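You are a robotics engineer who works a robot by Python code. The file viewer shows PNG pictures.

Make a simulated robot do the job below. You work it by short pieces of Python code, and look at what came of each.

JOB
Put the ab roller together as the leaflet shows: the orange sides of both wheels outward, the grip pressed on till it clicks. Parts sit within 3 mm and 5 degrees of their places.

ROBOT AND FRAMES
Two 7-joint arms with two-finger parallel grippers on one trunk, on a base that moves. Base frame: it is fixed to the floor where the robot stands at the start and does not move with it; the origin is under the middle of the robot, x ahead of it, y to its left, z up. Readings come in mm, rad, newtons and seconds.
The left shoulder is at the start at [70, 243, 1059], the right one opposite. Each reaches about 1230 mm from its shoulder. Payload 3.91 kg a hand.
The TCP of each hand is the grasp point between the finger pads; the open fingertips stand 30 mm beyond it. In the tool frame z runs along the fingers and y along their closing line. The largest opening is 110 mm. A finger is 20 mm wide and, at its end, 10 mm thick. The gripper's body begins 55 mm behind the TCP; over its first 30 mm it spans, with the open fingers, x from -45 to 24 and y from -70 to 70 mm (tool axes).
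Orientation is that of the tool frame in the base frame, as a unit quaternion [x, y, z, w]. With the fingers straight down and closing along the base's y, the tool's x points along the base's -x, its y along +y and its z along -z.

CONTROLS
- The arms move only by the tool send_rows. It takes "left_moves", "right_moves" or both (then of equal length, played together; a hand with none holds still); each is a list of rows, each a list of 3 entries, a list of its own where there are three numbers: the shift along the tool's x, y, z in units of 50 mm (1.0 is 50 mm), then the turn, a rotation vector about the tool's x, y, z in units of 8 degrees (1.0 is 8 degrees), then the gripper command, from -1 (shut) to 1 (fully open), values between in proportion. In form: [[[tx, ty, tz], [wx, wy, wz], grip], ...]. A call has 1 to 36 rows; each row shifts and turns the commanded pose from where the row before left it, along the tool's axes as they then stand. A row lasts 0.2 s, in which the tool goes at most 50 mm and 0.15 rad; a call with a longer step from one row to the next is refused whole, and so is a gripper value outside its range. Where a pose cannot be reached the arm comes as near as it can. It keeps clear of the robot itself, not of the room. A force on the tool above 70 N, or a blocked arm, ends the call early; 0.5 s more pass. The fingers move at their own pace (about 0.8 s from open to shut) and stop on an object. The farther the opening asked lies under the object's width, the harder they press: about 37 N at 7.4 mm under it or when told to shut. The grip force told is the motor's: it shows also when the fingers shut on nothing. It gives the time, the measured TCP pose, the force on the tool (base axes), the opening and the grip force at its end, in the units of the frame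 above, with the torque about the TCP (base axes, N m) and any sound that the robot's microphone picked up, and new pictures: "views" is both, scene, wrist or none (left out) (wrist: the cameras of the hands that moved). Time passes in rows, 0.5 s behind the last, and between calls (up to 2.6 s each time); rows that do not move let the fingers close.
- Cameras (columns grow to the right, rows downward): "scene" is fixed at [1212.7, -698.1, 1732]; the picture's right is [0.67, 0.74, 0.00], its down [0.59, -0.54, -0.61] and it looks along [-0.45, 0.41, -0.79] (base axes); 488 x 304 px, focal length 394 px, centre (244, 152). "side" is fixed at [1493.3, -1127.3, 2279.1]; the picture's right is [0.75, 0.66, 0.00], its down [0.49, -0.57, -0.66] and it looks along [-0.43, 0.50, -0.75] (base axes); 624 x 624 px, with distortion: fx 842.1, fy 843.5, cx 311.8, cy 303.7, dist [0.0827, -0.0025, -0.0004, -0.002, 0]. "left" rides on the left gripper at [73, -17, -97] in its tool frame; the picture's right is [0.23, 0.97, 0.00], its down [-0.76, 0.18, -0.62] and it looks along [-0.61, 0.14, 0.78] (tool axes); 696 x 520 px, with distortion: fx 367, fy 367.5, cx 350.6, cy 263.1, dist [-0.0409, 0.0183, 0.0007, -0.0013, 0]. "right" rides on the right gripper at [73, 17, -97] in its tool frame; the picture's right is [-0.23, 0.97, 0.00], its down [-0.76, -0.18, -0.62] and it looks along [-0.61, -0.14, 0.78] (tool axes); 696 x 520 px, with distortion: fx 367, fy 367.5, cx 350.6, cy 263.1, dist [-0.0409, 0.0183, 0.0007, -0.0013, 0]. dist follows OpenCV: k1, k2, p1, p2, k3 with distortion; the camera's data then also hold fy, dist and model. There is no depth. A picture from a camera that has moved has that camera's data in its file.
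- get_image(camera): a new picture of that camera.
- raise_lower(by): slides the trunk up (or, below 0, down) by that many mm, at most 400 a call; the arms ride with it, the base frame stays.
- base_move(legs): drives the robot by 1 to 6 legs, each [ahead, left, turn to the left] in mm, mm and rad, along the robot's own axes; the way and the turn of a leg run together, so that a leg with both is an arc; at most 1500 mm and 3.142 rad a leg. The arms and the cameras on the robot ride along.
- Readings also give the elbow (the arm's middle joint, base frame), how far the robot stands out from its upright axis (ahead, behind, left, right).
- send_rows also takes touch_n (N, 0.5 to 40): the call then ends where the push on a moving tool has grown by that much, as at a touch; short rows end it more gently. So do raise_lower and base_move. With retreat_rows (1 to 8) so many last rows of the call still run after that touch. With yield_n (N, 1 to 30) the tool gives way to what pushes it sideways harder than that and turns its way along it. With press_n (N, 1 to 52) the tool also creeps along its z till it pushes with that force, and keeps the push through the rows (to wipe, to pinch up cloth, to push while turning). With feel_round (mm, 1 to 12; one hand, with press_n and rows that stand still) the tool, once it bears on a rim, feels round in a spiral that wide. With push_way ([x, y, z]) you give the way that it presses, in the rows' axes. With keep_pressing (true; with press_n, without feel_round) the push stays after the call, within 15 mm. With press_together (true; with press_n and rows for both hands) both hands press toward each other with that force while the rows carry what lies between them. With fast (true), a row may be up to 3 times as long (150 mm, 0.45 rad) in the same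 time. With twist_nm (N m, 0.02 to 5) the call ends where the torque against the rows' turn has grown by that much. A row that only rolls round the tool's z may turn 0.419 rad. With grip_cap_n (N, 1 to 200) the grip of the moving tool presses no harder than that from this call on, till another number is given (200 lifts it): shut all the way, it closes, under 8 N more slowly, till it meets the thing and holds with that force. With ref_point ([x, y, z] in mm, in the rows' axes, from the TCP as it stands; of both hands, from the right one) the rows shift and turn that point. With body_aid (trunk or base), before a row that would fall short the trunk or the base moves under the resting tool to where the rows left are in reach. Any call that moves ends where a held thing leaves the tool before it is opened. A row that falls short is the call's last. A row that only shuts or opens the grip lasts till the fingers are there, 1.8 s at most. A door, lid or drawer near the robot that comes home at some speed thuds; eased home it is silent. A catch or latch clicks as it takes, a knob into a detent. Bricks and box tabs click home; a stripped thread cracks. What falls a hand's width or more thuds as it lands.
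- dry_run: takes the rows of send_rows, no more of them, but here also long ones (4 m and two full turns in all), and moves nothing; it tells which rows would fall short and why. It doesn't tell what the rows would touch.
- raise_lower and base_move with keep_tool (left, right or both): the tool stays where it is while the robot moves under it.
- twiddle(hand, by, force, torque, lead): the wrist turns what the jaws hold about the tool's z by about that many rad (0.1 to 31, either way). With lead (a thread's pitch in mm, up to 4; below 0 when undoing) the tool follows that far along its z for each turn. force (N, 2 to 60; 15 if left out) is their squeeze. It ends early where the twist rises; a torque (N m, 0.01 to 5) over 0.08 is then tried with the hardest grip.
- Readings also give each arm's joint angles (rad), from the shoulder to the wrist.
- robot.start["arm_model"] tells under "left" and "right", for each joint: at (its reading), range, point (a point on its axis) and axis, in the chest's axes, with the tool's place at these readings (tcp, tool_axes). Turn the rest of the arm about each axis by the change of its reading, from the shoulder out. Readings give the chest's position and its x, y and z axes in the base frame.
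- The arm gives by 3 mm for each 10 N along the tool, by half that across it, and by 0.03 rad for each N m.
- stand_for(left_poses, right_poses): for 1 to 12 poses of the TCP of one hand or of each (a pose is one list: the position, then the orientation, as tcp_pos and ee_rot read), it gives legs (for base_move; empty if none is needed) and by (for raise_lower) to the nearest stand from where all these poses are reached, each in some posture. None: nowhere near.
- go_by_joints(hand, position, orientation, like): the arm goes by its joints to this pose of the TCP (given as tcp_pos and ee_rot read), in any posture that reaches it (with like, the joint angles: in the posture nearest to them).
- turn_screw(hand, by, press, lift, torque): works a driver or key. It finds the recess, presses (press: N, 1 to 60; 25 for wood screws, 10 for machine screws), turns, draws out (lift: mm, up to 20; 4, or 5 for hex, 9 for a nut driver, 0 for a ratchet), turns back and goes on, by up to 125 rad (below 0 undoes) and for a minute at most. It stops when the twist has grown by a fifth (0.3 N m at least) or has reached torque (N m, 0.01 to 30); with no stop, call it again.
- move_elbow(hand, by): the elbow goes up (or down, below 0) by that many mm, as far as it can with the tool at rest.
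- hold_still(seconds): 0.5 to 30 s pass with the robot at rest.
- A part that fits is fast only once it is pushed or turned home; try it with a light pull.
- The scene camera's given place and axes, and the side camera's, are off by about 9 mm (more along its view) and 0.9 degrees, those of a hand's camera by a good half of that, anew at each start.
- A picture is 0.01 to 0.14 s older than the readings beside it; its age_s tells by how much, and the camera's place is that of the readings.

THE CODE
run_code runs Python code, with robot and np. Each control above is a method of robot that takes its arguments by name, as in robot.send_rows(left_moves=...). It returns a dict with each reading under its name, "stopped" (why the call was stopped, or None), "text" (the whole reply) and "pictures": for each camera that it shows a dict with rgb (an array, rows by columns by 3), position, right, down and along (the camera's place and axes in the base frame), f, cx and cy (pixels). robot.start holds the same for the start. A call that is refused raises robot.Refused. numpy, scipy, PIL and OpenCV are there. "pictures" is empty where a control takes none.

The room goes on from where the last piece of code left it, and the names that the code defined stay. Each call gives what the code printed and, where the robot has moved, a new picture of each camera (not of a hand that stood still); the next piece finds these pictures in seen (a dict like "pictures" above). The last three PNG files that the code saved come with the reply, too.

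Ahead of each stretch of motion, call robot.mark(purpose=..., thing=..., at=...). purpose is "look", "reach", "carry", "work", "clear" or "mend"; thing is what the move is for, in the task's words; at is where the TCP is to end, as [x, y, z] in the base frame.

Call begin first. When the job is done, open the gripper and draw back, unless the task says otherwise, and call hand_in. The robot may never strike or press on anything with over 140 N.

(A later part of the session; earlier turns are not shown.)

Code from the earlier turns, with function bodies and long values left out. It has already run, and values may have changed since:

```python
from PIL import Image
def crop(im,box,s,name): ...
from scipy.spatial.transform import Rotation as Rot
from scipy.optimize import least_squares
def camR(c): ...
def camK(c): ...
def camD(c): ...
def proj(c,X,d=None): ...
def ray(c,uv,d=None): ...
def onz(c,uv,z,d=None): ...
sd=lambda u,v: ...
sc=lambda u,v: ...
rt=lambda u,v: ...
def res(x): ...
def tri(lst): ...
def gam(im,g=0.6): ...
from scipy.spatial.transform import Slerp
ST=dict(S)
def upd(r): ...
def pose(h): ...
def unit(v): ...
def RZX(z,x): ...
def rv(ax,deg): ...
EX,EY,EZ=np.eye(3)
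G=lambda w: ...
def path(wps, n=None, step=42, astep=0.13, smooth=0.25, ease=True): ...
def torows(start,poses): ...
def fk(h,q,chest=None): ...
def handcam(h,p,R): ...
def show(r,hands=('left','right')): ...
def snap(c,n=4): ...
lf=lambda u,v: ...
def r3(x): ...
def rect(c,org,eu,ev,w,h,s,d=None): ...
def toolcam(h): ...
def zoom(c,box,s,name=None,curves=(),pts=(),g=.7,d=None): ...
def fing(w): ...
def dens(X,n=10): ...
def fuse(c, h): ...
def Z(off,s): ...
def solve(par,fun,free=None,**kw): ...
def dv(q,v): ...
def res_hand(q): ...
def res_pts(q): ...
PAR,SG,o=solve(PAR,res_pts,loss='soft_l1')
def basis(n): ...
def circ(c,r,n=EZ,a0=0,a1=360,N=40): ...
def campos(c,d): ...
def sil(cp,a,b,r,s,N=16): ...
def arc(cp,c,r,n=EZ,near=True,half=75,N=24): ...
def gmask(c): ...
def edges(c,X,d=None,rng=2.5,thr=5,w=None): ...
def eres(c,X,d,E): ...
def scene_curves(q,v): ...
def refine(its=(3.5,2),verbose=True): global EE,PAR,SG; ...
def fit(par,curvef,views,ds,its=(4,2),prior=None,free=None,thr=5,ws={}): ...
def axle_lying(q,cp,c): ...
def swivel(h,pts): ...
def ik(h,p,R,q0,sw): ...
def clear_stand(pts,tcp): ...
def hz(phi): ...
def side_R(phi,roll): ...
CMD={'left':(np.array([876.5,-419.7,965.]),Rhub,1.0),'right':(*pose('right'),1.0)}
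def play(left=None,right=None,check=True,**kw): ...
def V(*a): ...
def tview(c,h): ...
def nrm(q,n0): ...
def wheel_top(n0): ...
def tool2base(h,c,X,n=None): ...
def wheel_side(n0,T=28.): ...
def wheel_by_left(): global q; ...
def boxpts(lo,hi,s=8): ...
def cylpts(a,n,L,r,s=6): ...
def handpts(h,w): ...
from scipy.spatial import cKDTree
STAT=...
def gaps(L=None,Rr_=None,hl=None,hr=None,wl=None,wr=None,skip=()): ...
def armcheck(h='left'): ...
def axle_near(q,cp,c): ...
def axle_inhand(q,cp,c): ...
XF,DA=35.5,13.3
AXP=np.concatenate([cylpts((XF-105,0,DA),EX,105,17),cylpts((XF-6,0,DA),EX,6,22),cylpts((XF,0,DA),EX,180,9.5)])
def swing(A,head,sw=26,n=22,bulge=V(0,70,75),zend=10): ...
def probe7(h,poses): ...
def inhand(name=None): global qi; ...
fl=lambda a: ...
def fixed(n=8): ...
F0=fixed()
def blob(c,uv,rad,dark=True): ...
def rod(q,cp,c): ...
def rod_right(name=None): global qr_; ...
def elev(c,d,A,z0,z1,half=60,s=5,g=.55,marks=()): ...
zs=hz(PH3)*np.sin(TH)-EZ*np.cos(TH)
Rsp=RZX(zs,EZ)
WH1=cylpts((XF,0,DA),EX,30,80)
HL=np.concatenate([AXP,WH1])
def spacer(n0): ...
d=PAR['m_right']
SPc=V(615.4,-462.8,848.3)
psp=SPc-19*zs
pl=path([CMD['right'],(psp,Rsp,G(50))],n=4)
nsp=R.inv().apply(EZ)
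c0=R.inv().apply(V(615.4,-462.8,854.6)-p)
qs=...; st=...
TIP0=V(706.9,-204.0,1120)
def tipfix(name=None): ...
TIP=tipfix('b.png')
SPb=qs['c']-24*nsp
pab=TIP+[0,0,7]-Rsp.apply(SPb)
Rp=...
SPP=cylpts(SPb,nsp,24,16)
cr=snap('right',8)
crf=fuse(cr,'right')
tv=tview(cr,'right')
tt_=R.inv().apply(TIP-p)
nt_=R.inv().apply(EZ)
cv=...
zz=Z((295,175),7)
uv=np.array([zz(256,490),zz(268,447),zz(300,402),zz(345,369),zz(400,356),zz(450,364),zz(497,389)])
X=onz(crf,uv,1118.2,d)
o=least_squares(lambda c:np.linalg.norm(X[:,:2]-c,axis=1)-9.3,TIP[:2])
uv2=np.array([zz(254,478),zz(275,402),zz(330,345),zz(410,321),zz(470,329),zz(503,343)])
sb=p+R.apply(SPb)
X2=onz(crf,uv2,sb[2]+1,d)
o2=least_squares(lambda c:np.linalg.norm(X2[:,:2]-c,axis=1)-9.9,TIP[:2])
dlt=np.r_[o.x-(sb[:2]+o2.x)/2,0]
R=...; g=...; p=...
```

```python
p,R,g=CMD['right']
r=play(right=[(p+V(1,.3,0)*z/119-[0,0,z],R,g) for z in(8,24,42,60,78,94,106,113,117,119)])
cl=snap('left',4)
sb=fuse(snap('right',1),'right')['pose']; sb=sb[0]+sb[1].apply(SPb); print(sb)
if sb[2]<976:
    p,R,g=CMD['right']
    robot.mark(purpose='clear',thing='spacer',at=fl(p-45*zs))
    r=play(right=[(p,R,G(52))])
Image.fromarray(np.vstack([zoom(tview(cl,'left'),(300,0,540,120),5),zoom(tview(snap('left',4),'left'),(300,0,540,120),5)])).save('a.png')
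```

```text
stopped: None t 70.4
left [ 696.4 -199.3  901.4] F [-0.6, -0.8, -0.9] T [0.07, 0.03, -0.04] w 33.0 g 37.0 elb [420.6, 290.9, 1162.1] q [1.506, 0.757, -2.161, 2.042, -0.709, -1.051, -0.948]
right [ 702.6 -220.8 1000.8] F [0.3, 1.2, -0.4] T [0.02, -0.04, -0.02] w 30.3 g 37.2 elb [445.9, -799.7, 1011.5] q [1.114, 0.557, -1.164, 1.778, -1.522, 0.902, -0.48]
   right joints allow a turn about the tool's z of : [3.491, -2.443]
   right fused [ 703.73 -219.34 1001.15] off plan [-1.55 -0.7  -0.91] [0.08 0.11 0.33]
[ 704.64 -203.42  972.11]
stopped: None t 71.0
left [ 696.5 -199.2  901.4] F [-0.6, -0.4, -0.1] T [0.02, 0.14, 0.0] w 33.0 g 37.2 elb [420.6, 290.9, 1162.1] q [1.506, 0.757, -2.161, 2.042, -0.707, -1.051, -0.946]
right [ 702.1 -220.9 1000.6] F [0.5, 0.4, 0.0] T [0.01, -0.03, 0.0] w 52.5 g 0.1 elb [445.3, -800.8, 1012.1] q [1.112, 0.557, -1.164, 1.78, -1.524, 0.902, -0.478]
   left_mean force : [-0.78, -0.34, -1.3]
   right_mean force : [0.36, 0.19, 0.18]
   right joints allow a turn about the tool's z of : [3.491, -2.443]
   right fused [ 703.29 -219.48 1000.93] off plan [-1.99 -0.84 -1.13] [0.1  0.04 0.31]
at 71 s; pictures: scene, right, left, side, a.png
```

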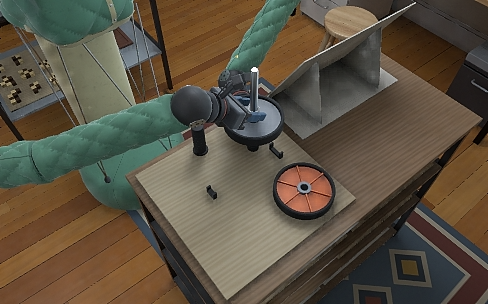

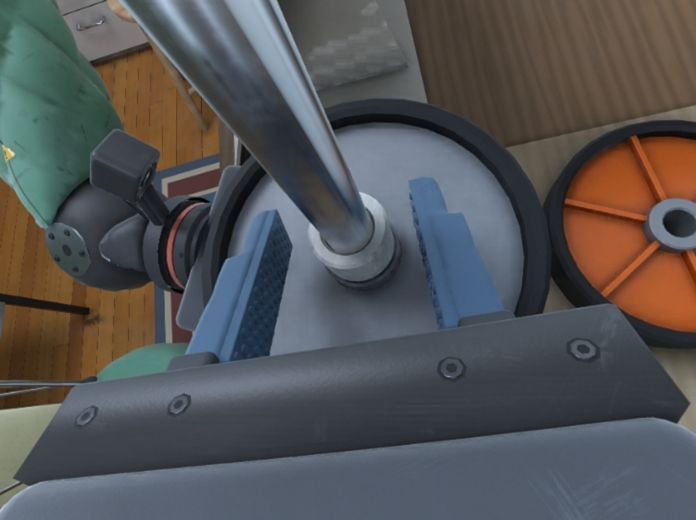

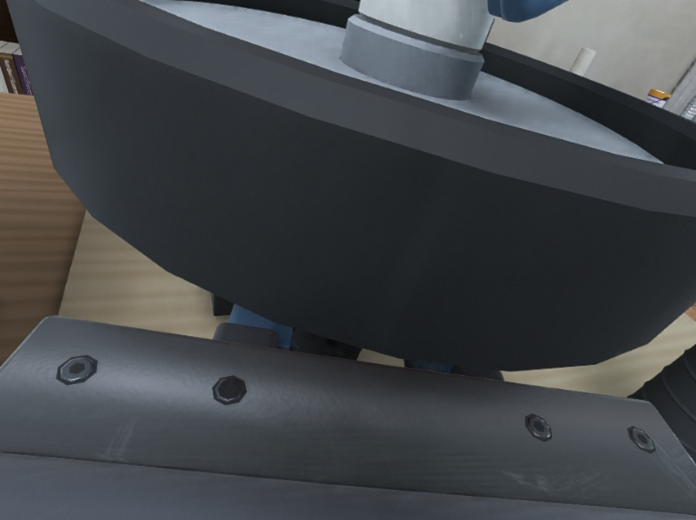

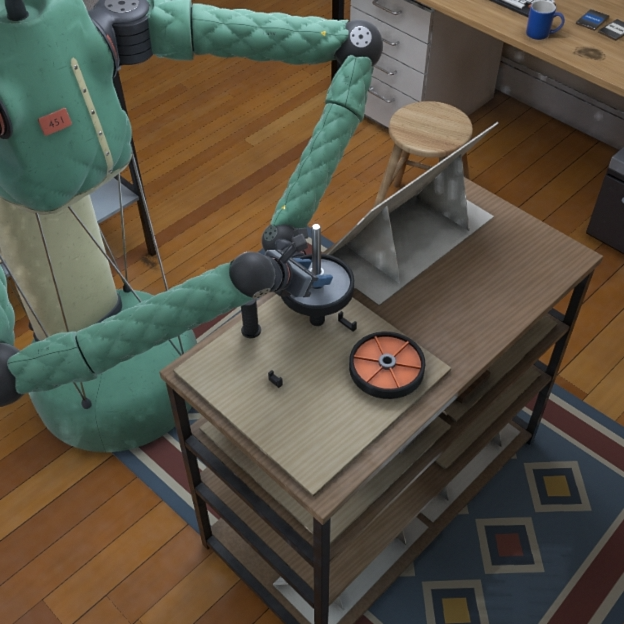

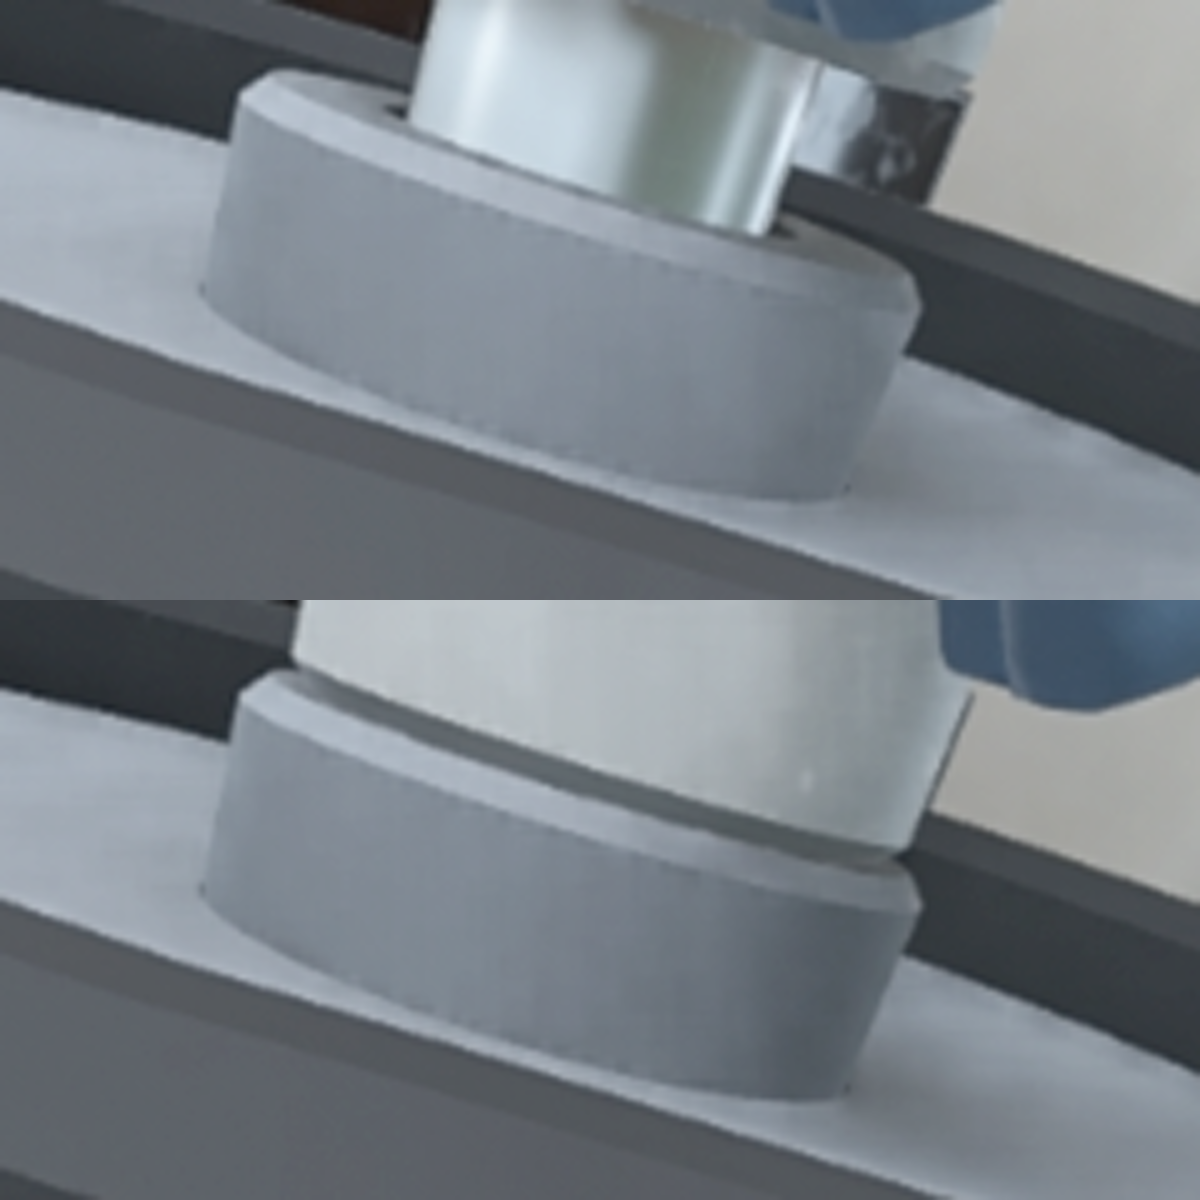

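```python
CMD['right']=(*fuse(snap('right',1),'right')['pose'],G(52)); p,R,g=CMD['right']
STAT.pop('sp',None); HL=np.concatenate([AXP,WH1,cylpts((XF+31,0,DA),EX,24,16)])
Rw2=RZX(-EZ,hz(88.5)); W2=V(*PAR['W2'],882)
sl=Slerp([0,1],Rot.concatenate([R,Rw2]))
o1=(p-14*zs,R,g)
Rp=[o1]+path([o1,(p-62*zs,R,g),(V(800,-300,1040),sl(.45),G(56)),(W2+[-15,-20,120],sl(.9),G(60)),(W2+[0,0,45],Rw2,G(60))],smooth=.1)
gaps(None,Rp[1:],hl=HL,wl=34)
for a in Rp[::3]+[(W2,Rw2,0)]:
    q_,e=ik('right',a[0],a[1],ST['right_joint angles'],-22); t,T,pts,_=fk('right',q_); A=np.linspace(pts[3],pts[5],40)
    print(a[0],q_,pts[3],round(cKDTree(np.concatenate([CMD['left'][0]+CMD['left'][1].apply(HL),STAT['grip']])).query(A)[0].min()))
robot.mark(purpose='reach',thing='second wheel',at=fl(W2))
r=play(right=Rp)
cr=snap('right',6); crf=fuse(cr,'right')
q2,sg,st=fit({'c':[*PAR['W2'],860.3],'t':[0,0]},wheel_top(EZ),[crf],[d],its=(6,3,2),free=['c']); print(q2,st)
zoom(crf,(130,0,560,350),3.5,'a.png',list(wheel_top(EZ)(q2,campos(crf,d),0).values())+[np.linspace(q2['c']-2.5*EZ+18*hz(88.5+60*k),q2['c']-2.5*EZ+71*hz(88.5+60*k),5) for k in range(6)],d=d);
```

```text
{'left-board': (24, 10), 'left-stand': (35, 0), 'left-cr2': (32, 0), 'left*-board': (1, 0), 'left*-cr2': (22, 10), 'left*-right': (17, 0), 'right-w2': (37, 10)}
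[ 702.29 -230.9  1008.96] [ 1.11  0.58 -1.15  1.78 -1.49  0.92 -0.5 ] [ 431.82 -803.47 1017.7 ] 174
[ 737.71 -281.57 1037.84] [ 1.18  0.59 -1.12  1.71 -1.48  1.13 -0.52] [ 441.14 -809.47 1050.5 ] 212
[ 823.74 -282.02 1030.26] [ 1.3   0.41 -1.16  1.41 -1.63  1.47 -0.59] [ 494.51 -722.95 1090.  ] 201
[ 894.86 -225.94  983.21] [ 1.35  0.14 -1.21  1.02 -1.87  1.67 -0.72] [ 529.51 -577.57 1106.68] 150
[ 907.65 -209.86  882.  ] [ 1.28  0.05 -1.25  0.86 -1.98  1.61 -0.78] [ 522.27 -529.3  1068.93] 117
stopped: None t 73.9
left [ 696.7 -199.3  901.4] F [0.6, -1.3, -1.2] T [-0.04, 0.06, 0.0] w 33.0 g 36.8 elb [418.5, 293.3, 1161.3] q [1.506, 0.756, -2.161, 2.044, -0.709, -1.054, -0.948]
right [ 910.1 -212.3  927.9] F [0.4, 1.5, -0.4] T [0.0, 0.0, 0.04] w 59.3 g 0.1 elb [546.9, -552.9, 1145.2] q [1.449, 0.093, -1.531, 0.913, -1.684, 1.525, -0.716]
   right joints allow a turn about the tool's z of : [3.665, -2.269]
   right fused [ 910.03 -212.08  928.52] off plan [ 2.38 -2.22  1.52] [-0.32  0.02 -0.16]
{'c': array([ 906.23, -211.36,  860.75]), 't': array([0., 0.])} [{'bore': (24, 0.23), 'hub': (24, 0.4), 'tyre': (38, 0.39), 'web': (45, 0.2)}]
at 74 s; pictures: scene, right, left, side, a.png
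```

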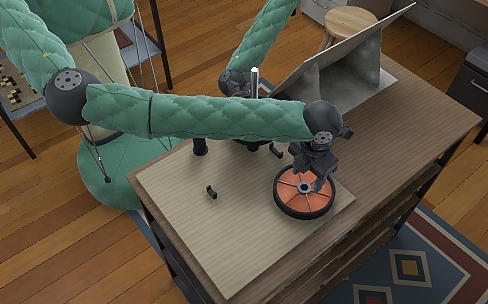

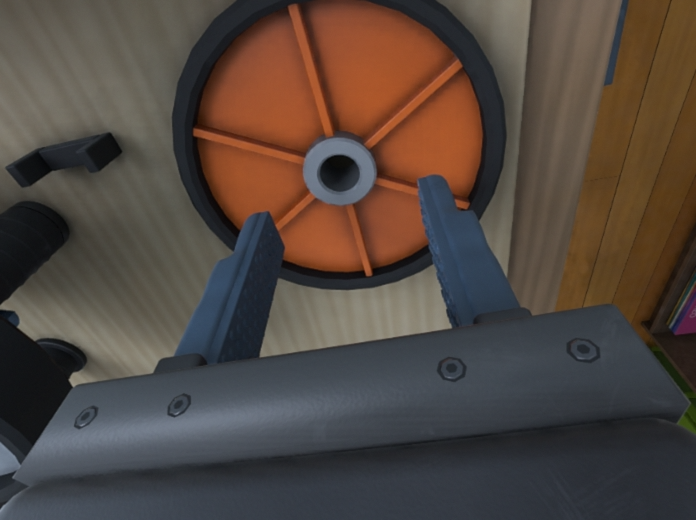

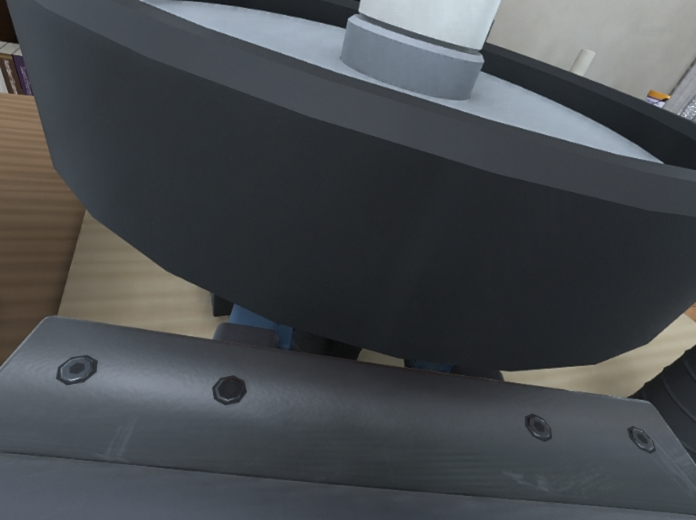

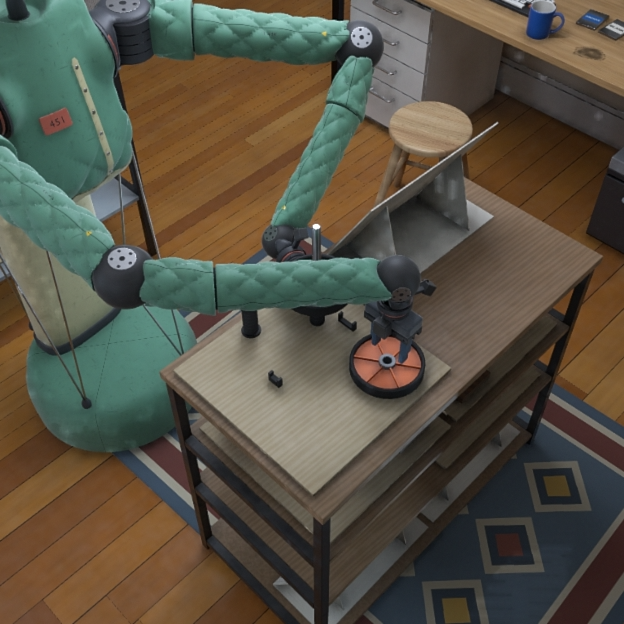

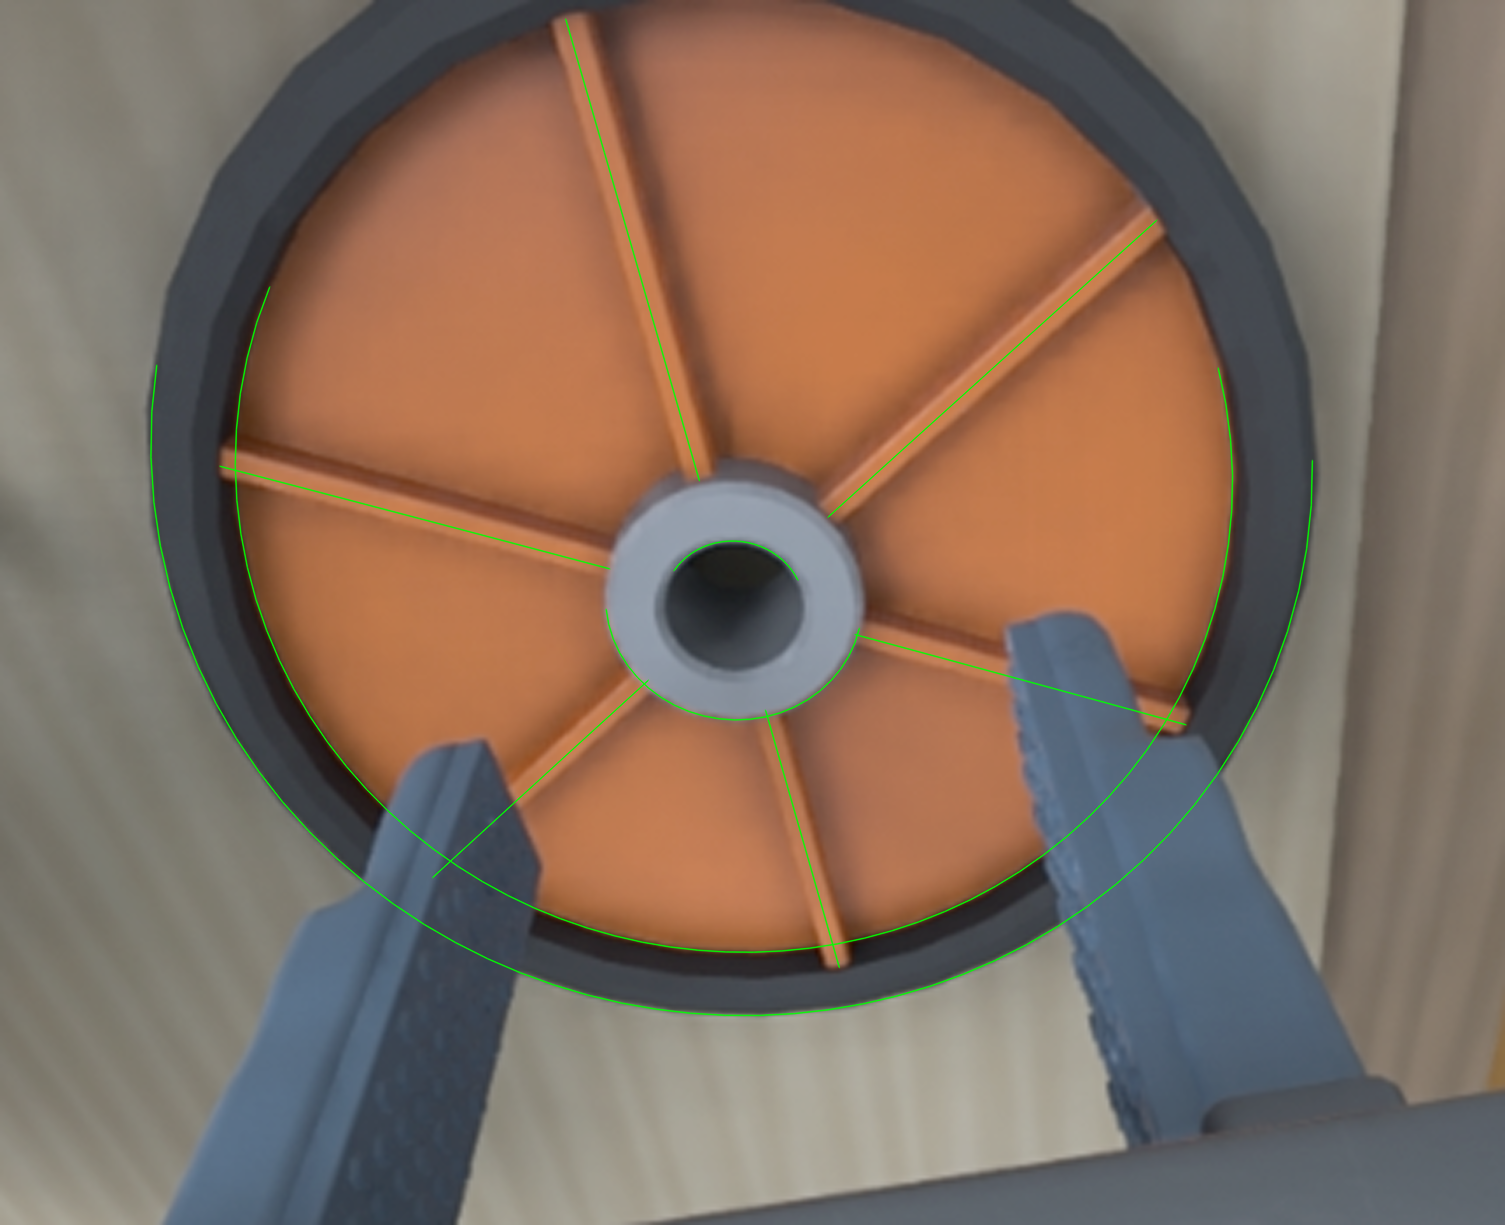

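```python
CMD['right']=(*crf['pose'],G(60)); W2=V(906.3,-211.2,883.4)
r=play(right=path([CMD['right'],(W2+[0,0,6],Rw2,G(58))],n=3)+[(W2+[0,0,2],Rw2,G(58)),(W2+[0,0,.5],Rw2,G(58))])
def w_inhand(name=None,init=None):
    global q2
    cr=snap('right',4); tv=tview(cr,'right')
    q2,sg,st=fit(init or q2,wheel_top(-EZ),[tv],[d],its=(8,5,3,2)); print('wheel in hand',q2['c'],np.degrees(q2['t']),st)
    if name: zoom(tv,(100,0,600,370),3,name,wheel_top(-EZ)(q2,campos(tv,d),0).values(),d=d)
    return cr
cr=w_inhand('a.png',{'c':[0,0,23],'t':[0,0]})
p,R,g=CMD['right']; e=q2['c']-[0,0,22.7]
if np.abs(e).max()<4:
    p=p+R.apply(np.where(np.abs(e)>.6,e,0))
    r=play(right=[(p,R,G(48)),(p,R,-1),(p,R,-1)])
    cr=w_inhand('b.png')
```

```text
stopped: None t 75.1
left [ 696.7 -199.   901.4] F [1.0, -0.4, -0.6] T [-0.01, 0.03, -0.01] w 33.0 g 37.2 elb [418.5, 293.3, 1161.3] q [1.506, 0.756, -2.161, 2.044, -0.709, -1.052, -0.948]
right [ 904.3 -209.7  883.8] F [-0.2, 0.7, 0.6] T [0.02, 0.0, 0.01] w 59.3 g 0.0 elb [546.5, -551.2, 1121.3] q [1.407, 0.087, -1.55, 0.908, -1.705, 1.48, -0.712]
   right joints allow a turn about the tool's z of : [3.665, -2.269]
   right fused [ 904.62 -209.59  883.53] off plan [-1.68  1.61 -0.37] [-0.38  0.05 -0.12]
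wheel in hand [-2.2   2.15 22.3 ] [-0.61  0.11] [{'bore': (24, 0.1), 'hub': (21, 0.19), 'tyre': (24, 0.42), 'web': (42, 0.16)}]
stopped: None t 76.0
left [ 696.7 -199.   901.4] F [-1.0, -0.6, -0.4] T [-0.01, 0.07, 0.02] w 33.0 g 37.2 elb [418.5, 293.3, 1161.3] q [1.506, 0.756, -2.161, 2.044, -0.707, -1.052, -0.948]
right [ 907.2 -212.1  882.9] F [-0.6, -1.0, 1.1] T [0.04, -0.13, 0.0] w 35.3 g 37.3 elb [544.8, -552.8, 1120.4] q [1.405, 0.091, -1.546, 0.904, -1.702, 1.48, -0.721]
   left_mean force : [-0.19, -0.67, -0.62]
   right_mean force : [0.02, -0.03, 0.45]
   right joints allow a turn about the tool's z of : [3.665, -2.269]
   right fused [ 907.74 -212.51  883.2 ] off plan [-0.64  0.95 -0.7 ] [-0.08  0.06 -0.12]
wheel in hand [ 0.94 -0.2  22.43] [-0.34  0.12] [{'bore': (24, 0.09), 'hub': (21, 0.2), 'tyre': (31, 0.43), 'web': (45, 0.26)}]
at 76 s; pictures: scene, right, left, side, a.png, b.png
```

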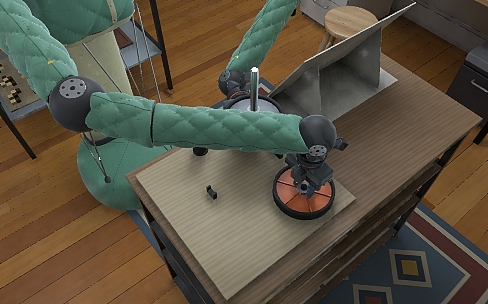

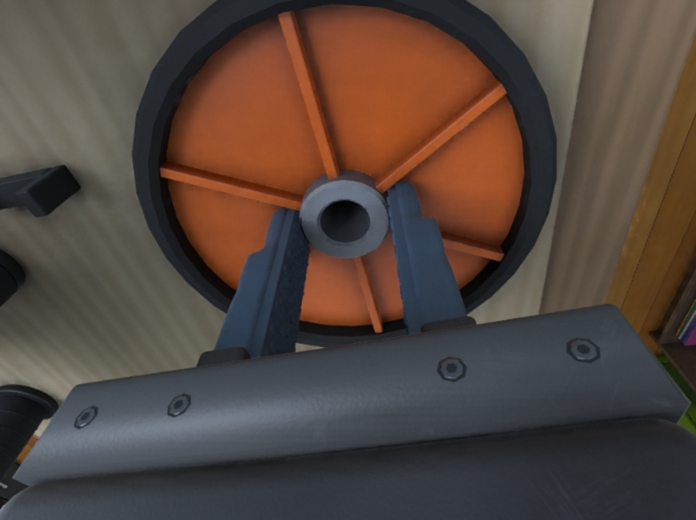

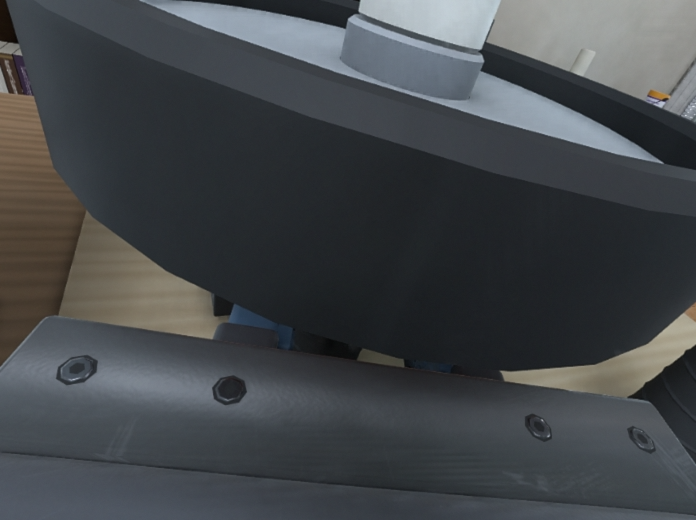

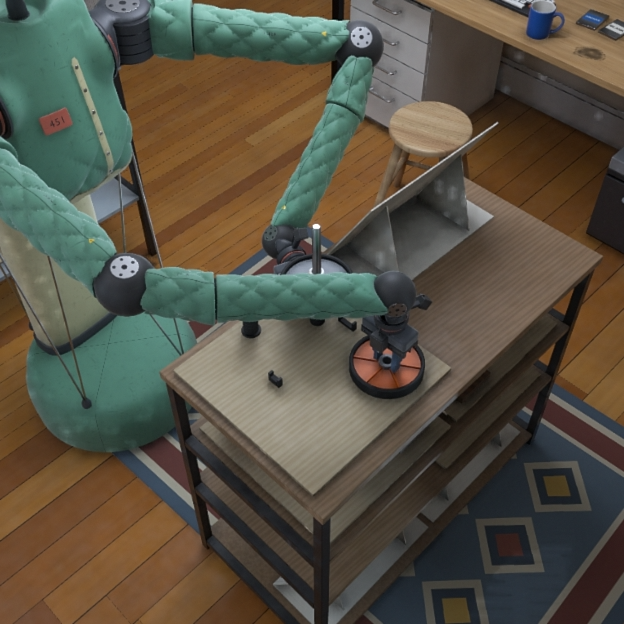

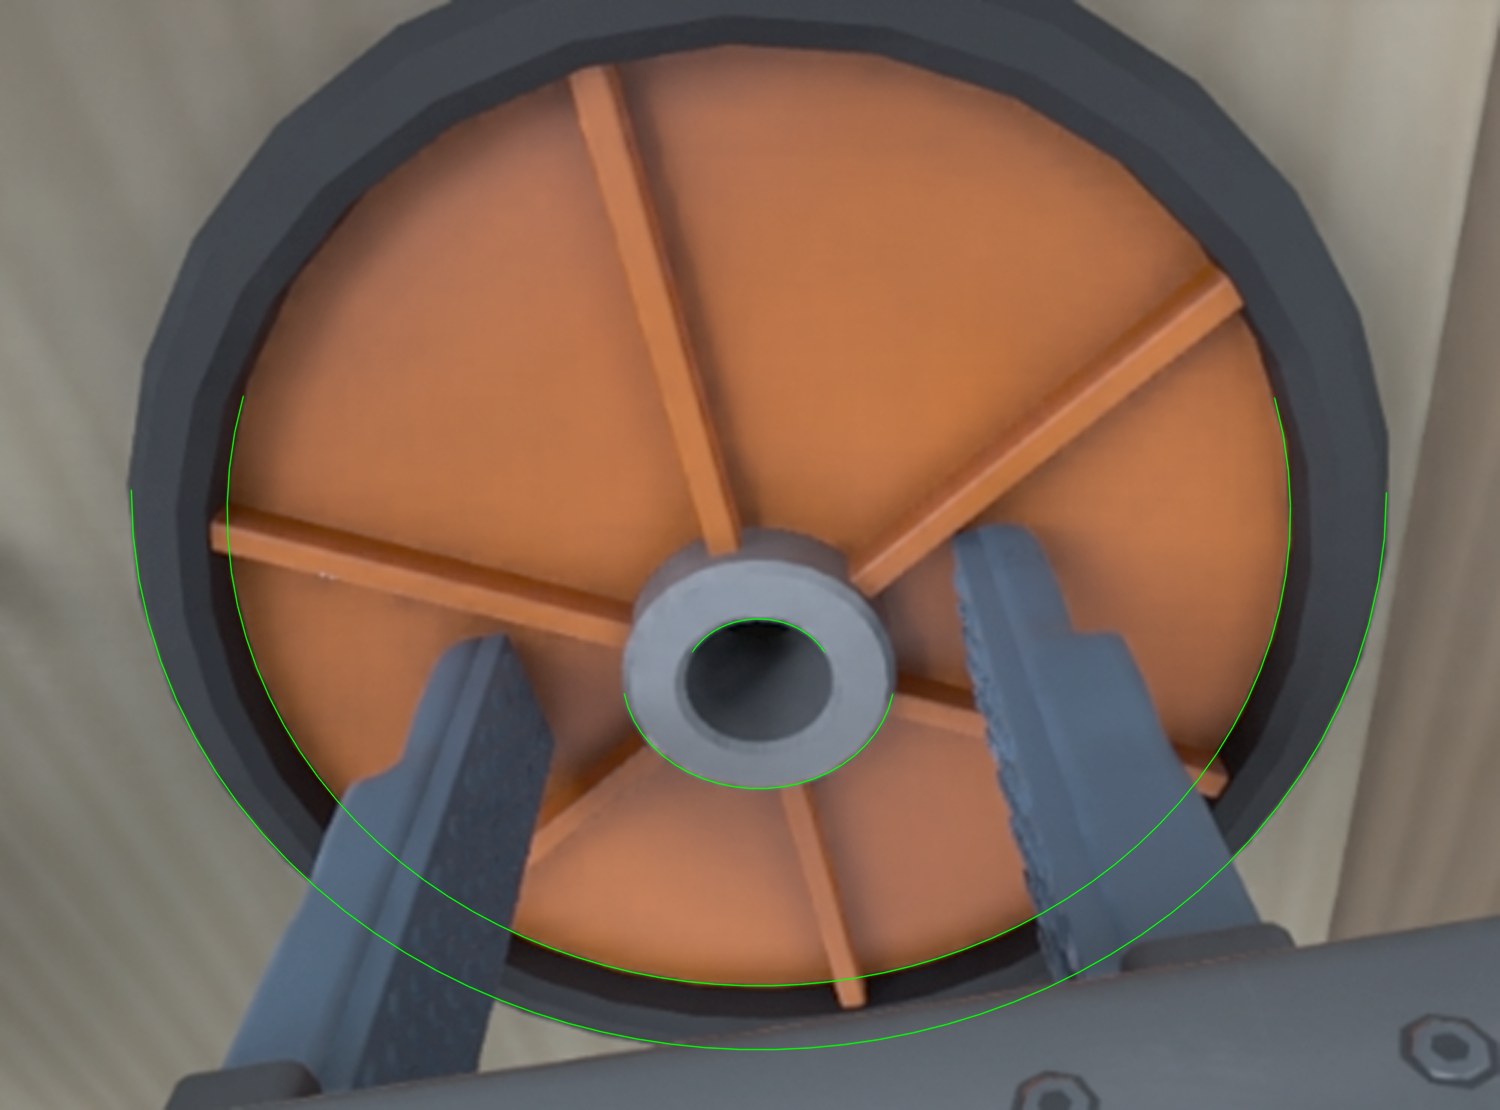

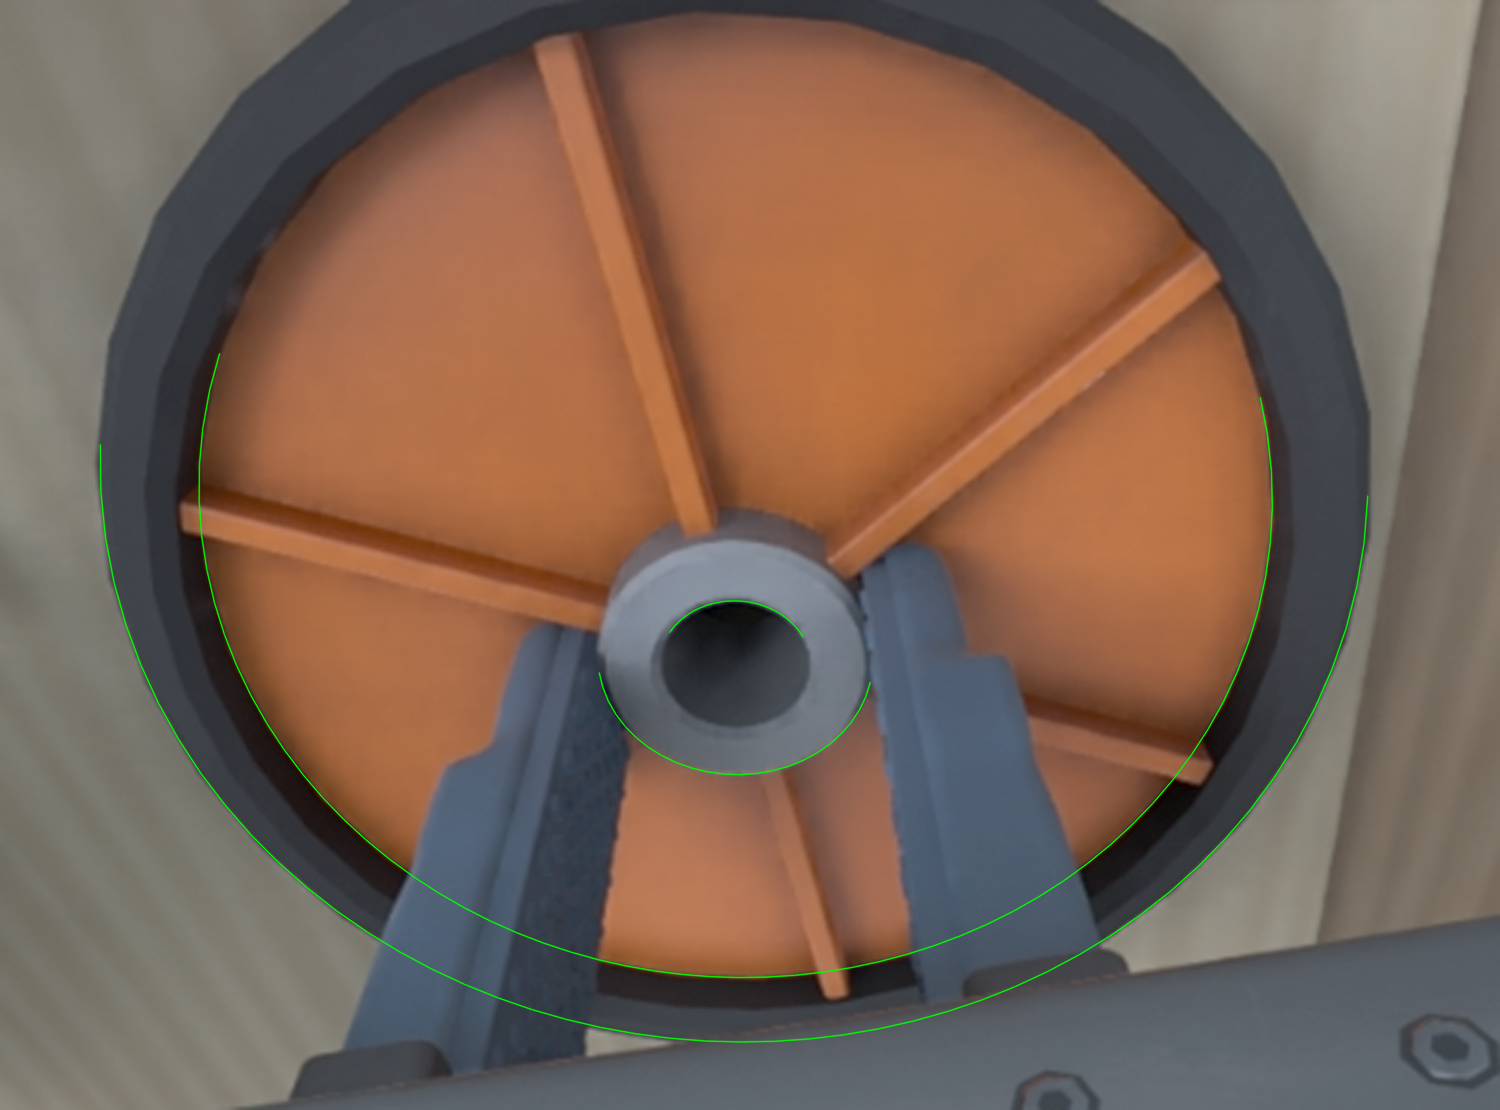

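```python
TIP=tipfix('b.png'); F2=fixed()
STAT.pop('w2',None)
W2b=q2['c']+[0,0,30]; W2P=cylpts(q2['c'],EZ,30,80)
pab=TIP+[0,0,8]-Rw2.apply(W2b); print(TIP,pab)
CMD['right']=(*fuse(cr,'right')['pose'],-1); p=CMD['right'][0]; R=Rw2; g=-1
o1=[(p+[0,0,4],R,g),(p+[0,0,15],R,g)]
Rp=o1+path([o1[-1],(V(903,-211,1040),R,g),(V(850,-209,1185),R,g),(V(790,-207,1207),R,g),(pab+[0,0,18],R,g)],step=36,smooth=.12)+[(pab+[0,0,6],R,g),(pab,R,g)]
gaps(None,Rp[2:],hl=HL,hr=W2P,wl=34,wr=36)
robot.mark(purpose='carry',thing='second wheel',at=fl(pab-[0,0,111]))
r=play(right=Rp)
cr=w_inhand(); cr=snap('right',10); crf=fuse(cr,'right'); p,R=crf['pose']; tv=tview(cr,'right'); tt_=R.inv().apply(TIP-p); nt_=R.inv().apply(EZ)
W2b=q2['c']+[0,0,30]; print('bottom - tip',p+R.apply(W2b)-TIP)
cv=[circ(tt_-2*nt_,9.3,nt_),circ(W2b-EZ,9.8,EZ),circ(q2['c']+.5*EZ,9.9,EZ)]
Image.fromarray(np.hstack([zoom(tv,(310,150,385,250),11,g=.5),zoom(tv,(310,150,385,250),11,None,cv,d=d,g=.5)])).save('a.png')
F3=fixed()
wc=p+R.apply(q2['c']); ims_=[]
for c in('side','scene'):
    u=proj(F3[c],wc,PAR['m_'+c])[0].astype(int); b=(u[0]-55,max(0,u[1]-45),u[0]+55,max(0,u[1]-45)+130)
    ims_.append(zoom(F3[c],b,7,None,[circ(wc,rr,EZ,N=60) for rr in(9.7,71)],d=PAR['m_'+c]))
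Image.fromarray(np.hstack(ims_)).save('c.png')
```

```text
tip shift [array([-0.65,  0.71,  0.  ]), array([-1.13,  1.6 ,  0.  ])]
[ 706.01 -202.84 1120.  ] [ 706.19 -203.79 1180.43]
{'left-board': (24, 15), 'left-stand': (35, 0), 'left-cr2': (32, 0), 'left*-board': (1, 0), 'left*-cr2': (22, 15), 'left*-right': (35, 15), 'left*-right*': (12, 15), 'right*-board': (33, 0), 'right*-cr2': (33, 0)}
stopped: None t 80.0
left [ 696.6 -198.9  901.4] F [-0.5, -0.9, -0.6] T [-0.03, 0.07, -0.01] w 33.0 g 36.8 elb [419.7, 295.3, 1159.9] q [1.508, 0.757, -2.161, 2.044, -0.705, -1.051, -0.948]
right [ 704.4 -205.8 1177.6] F [0.6, -0.8, -2.2] T [-0.02, -0.01, 0.01] w 35.3 g 37.1 elb [534.4, -668.3, 1281.5] q [1.705, 0.305, -1.457, 1.562, -1.438, 1.723, -0.271]
   right joints allow a turn about the tool's z of : [3.316, -2.618]
   right fused [ 705.31 -205.18 1177.55] off plan [-0.88 -1.39 -2.88] [ 0.16 -0.01  0.3 ]
wheel in hand [ 1.6  -0.45 22.38] [0.09 0.4 ] [{'bore': (24, 0.28), 'hub': (17, 0.78), 'tyre': (28, 0.4), 'web': (42, 0.25)}]
bottom - tip [-1.11 -0.59  5.17]
at 80 s; pictures: scene, right, side, b.png, a.png, c.png
```

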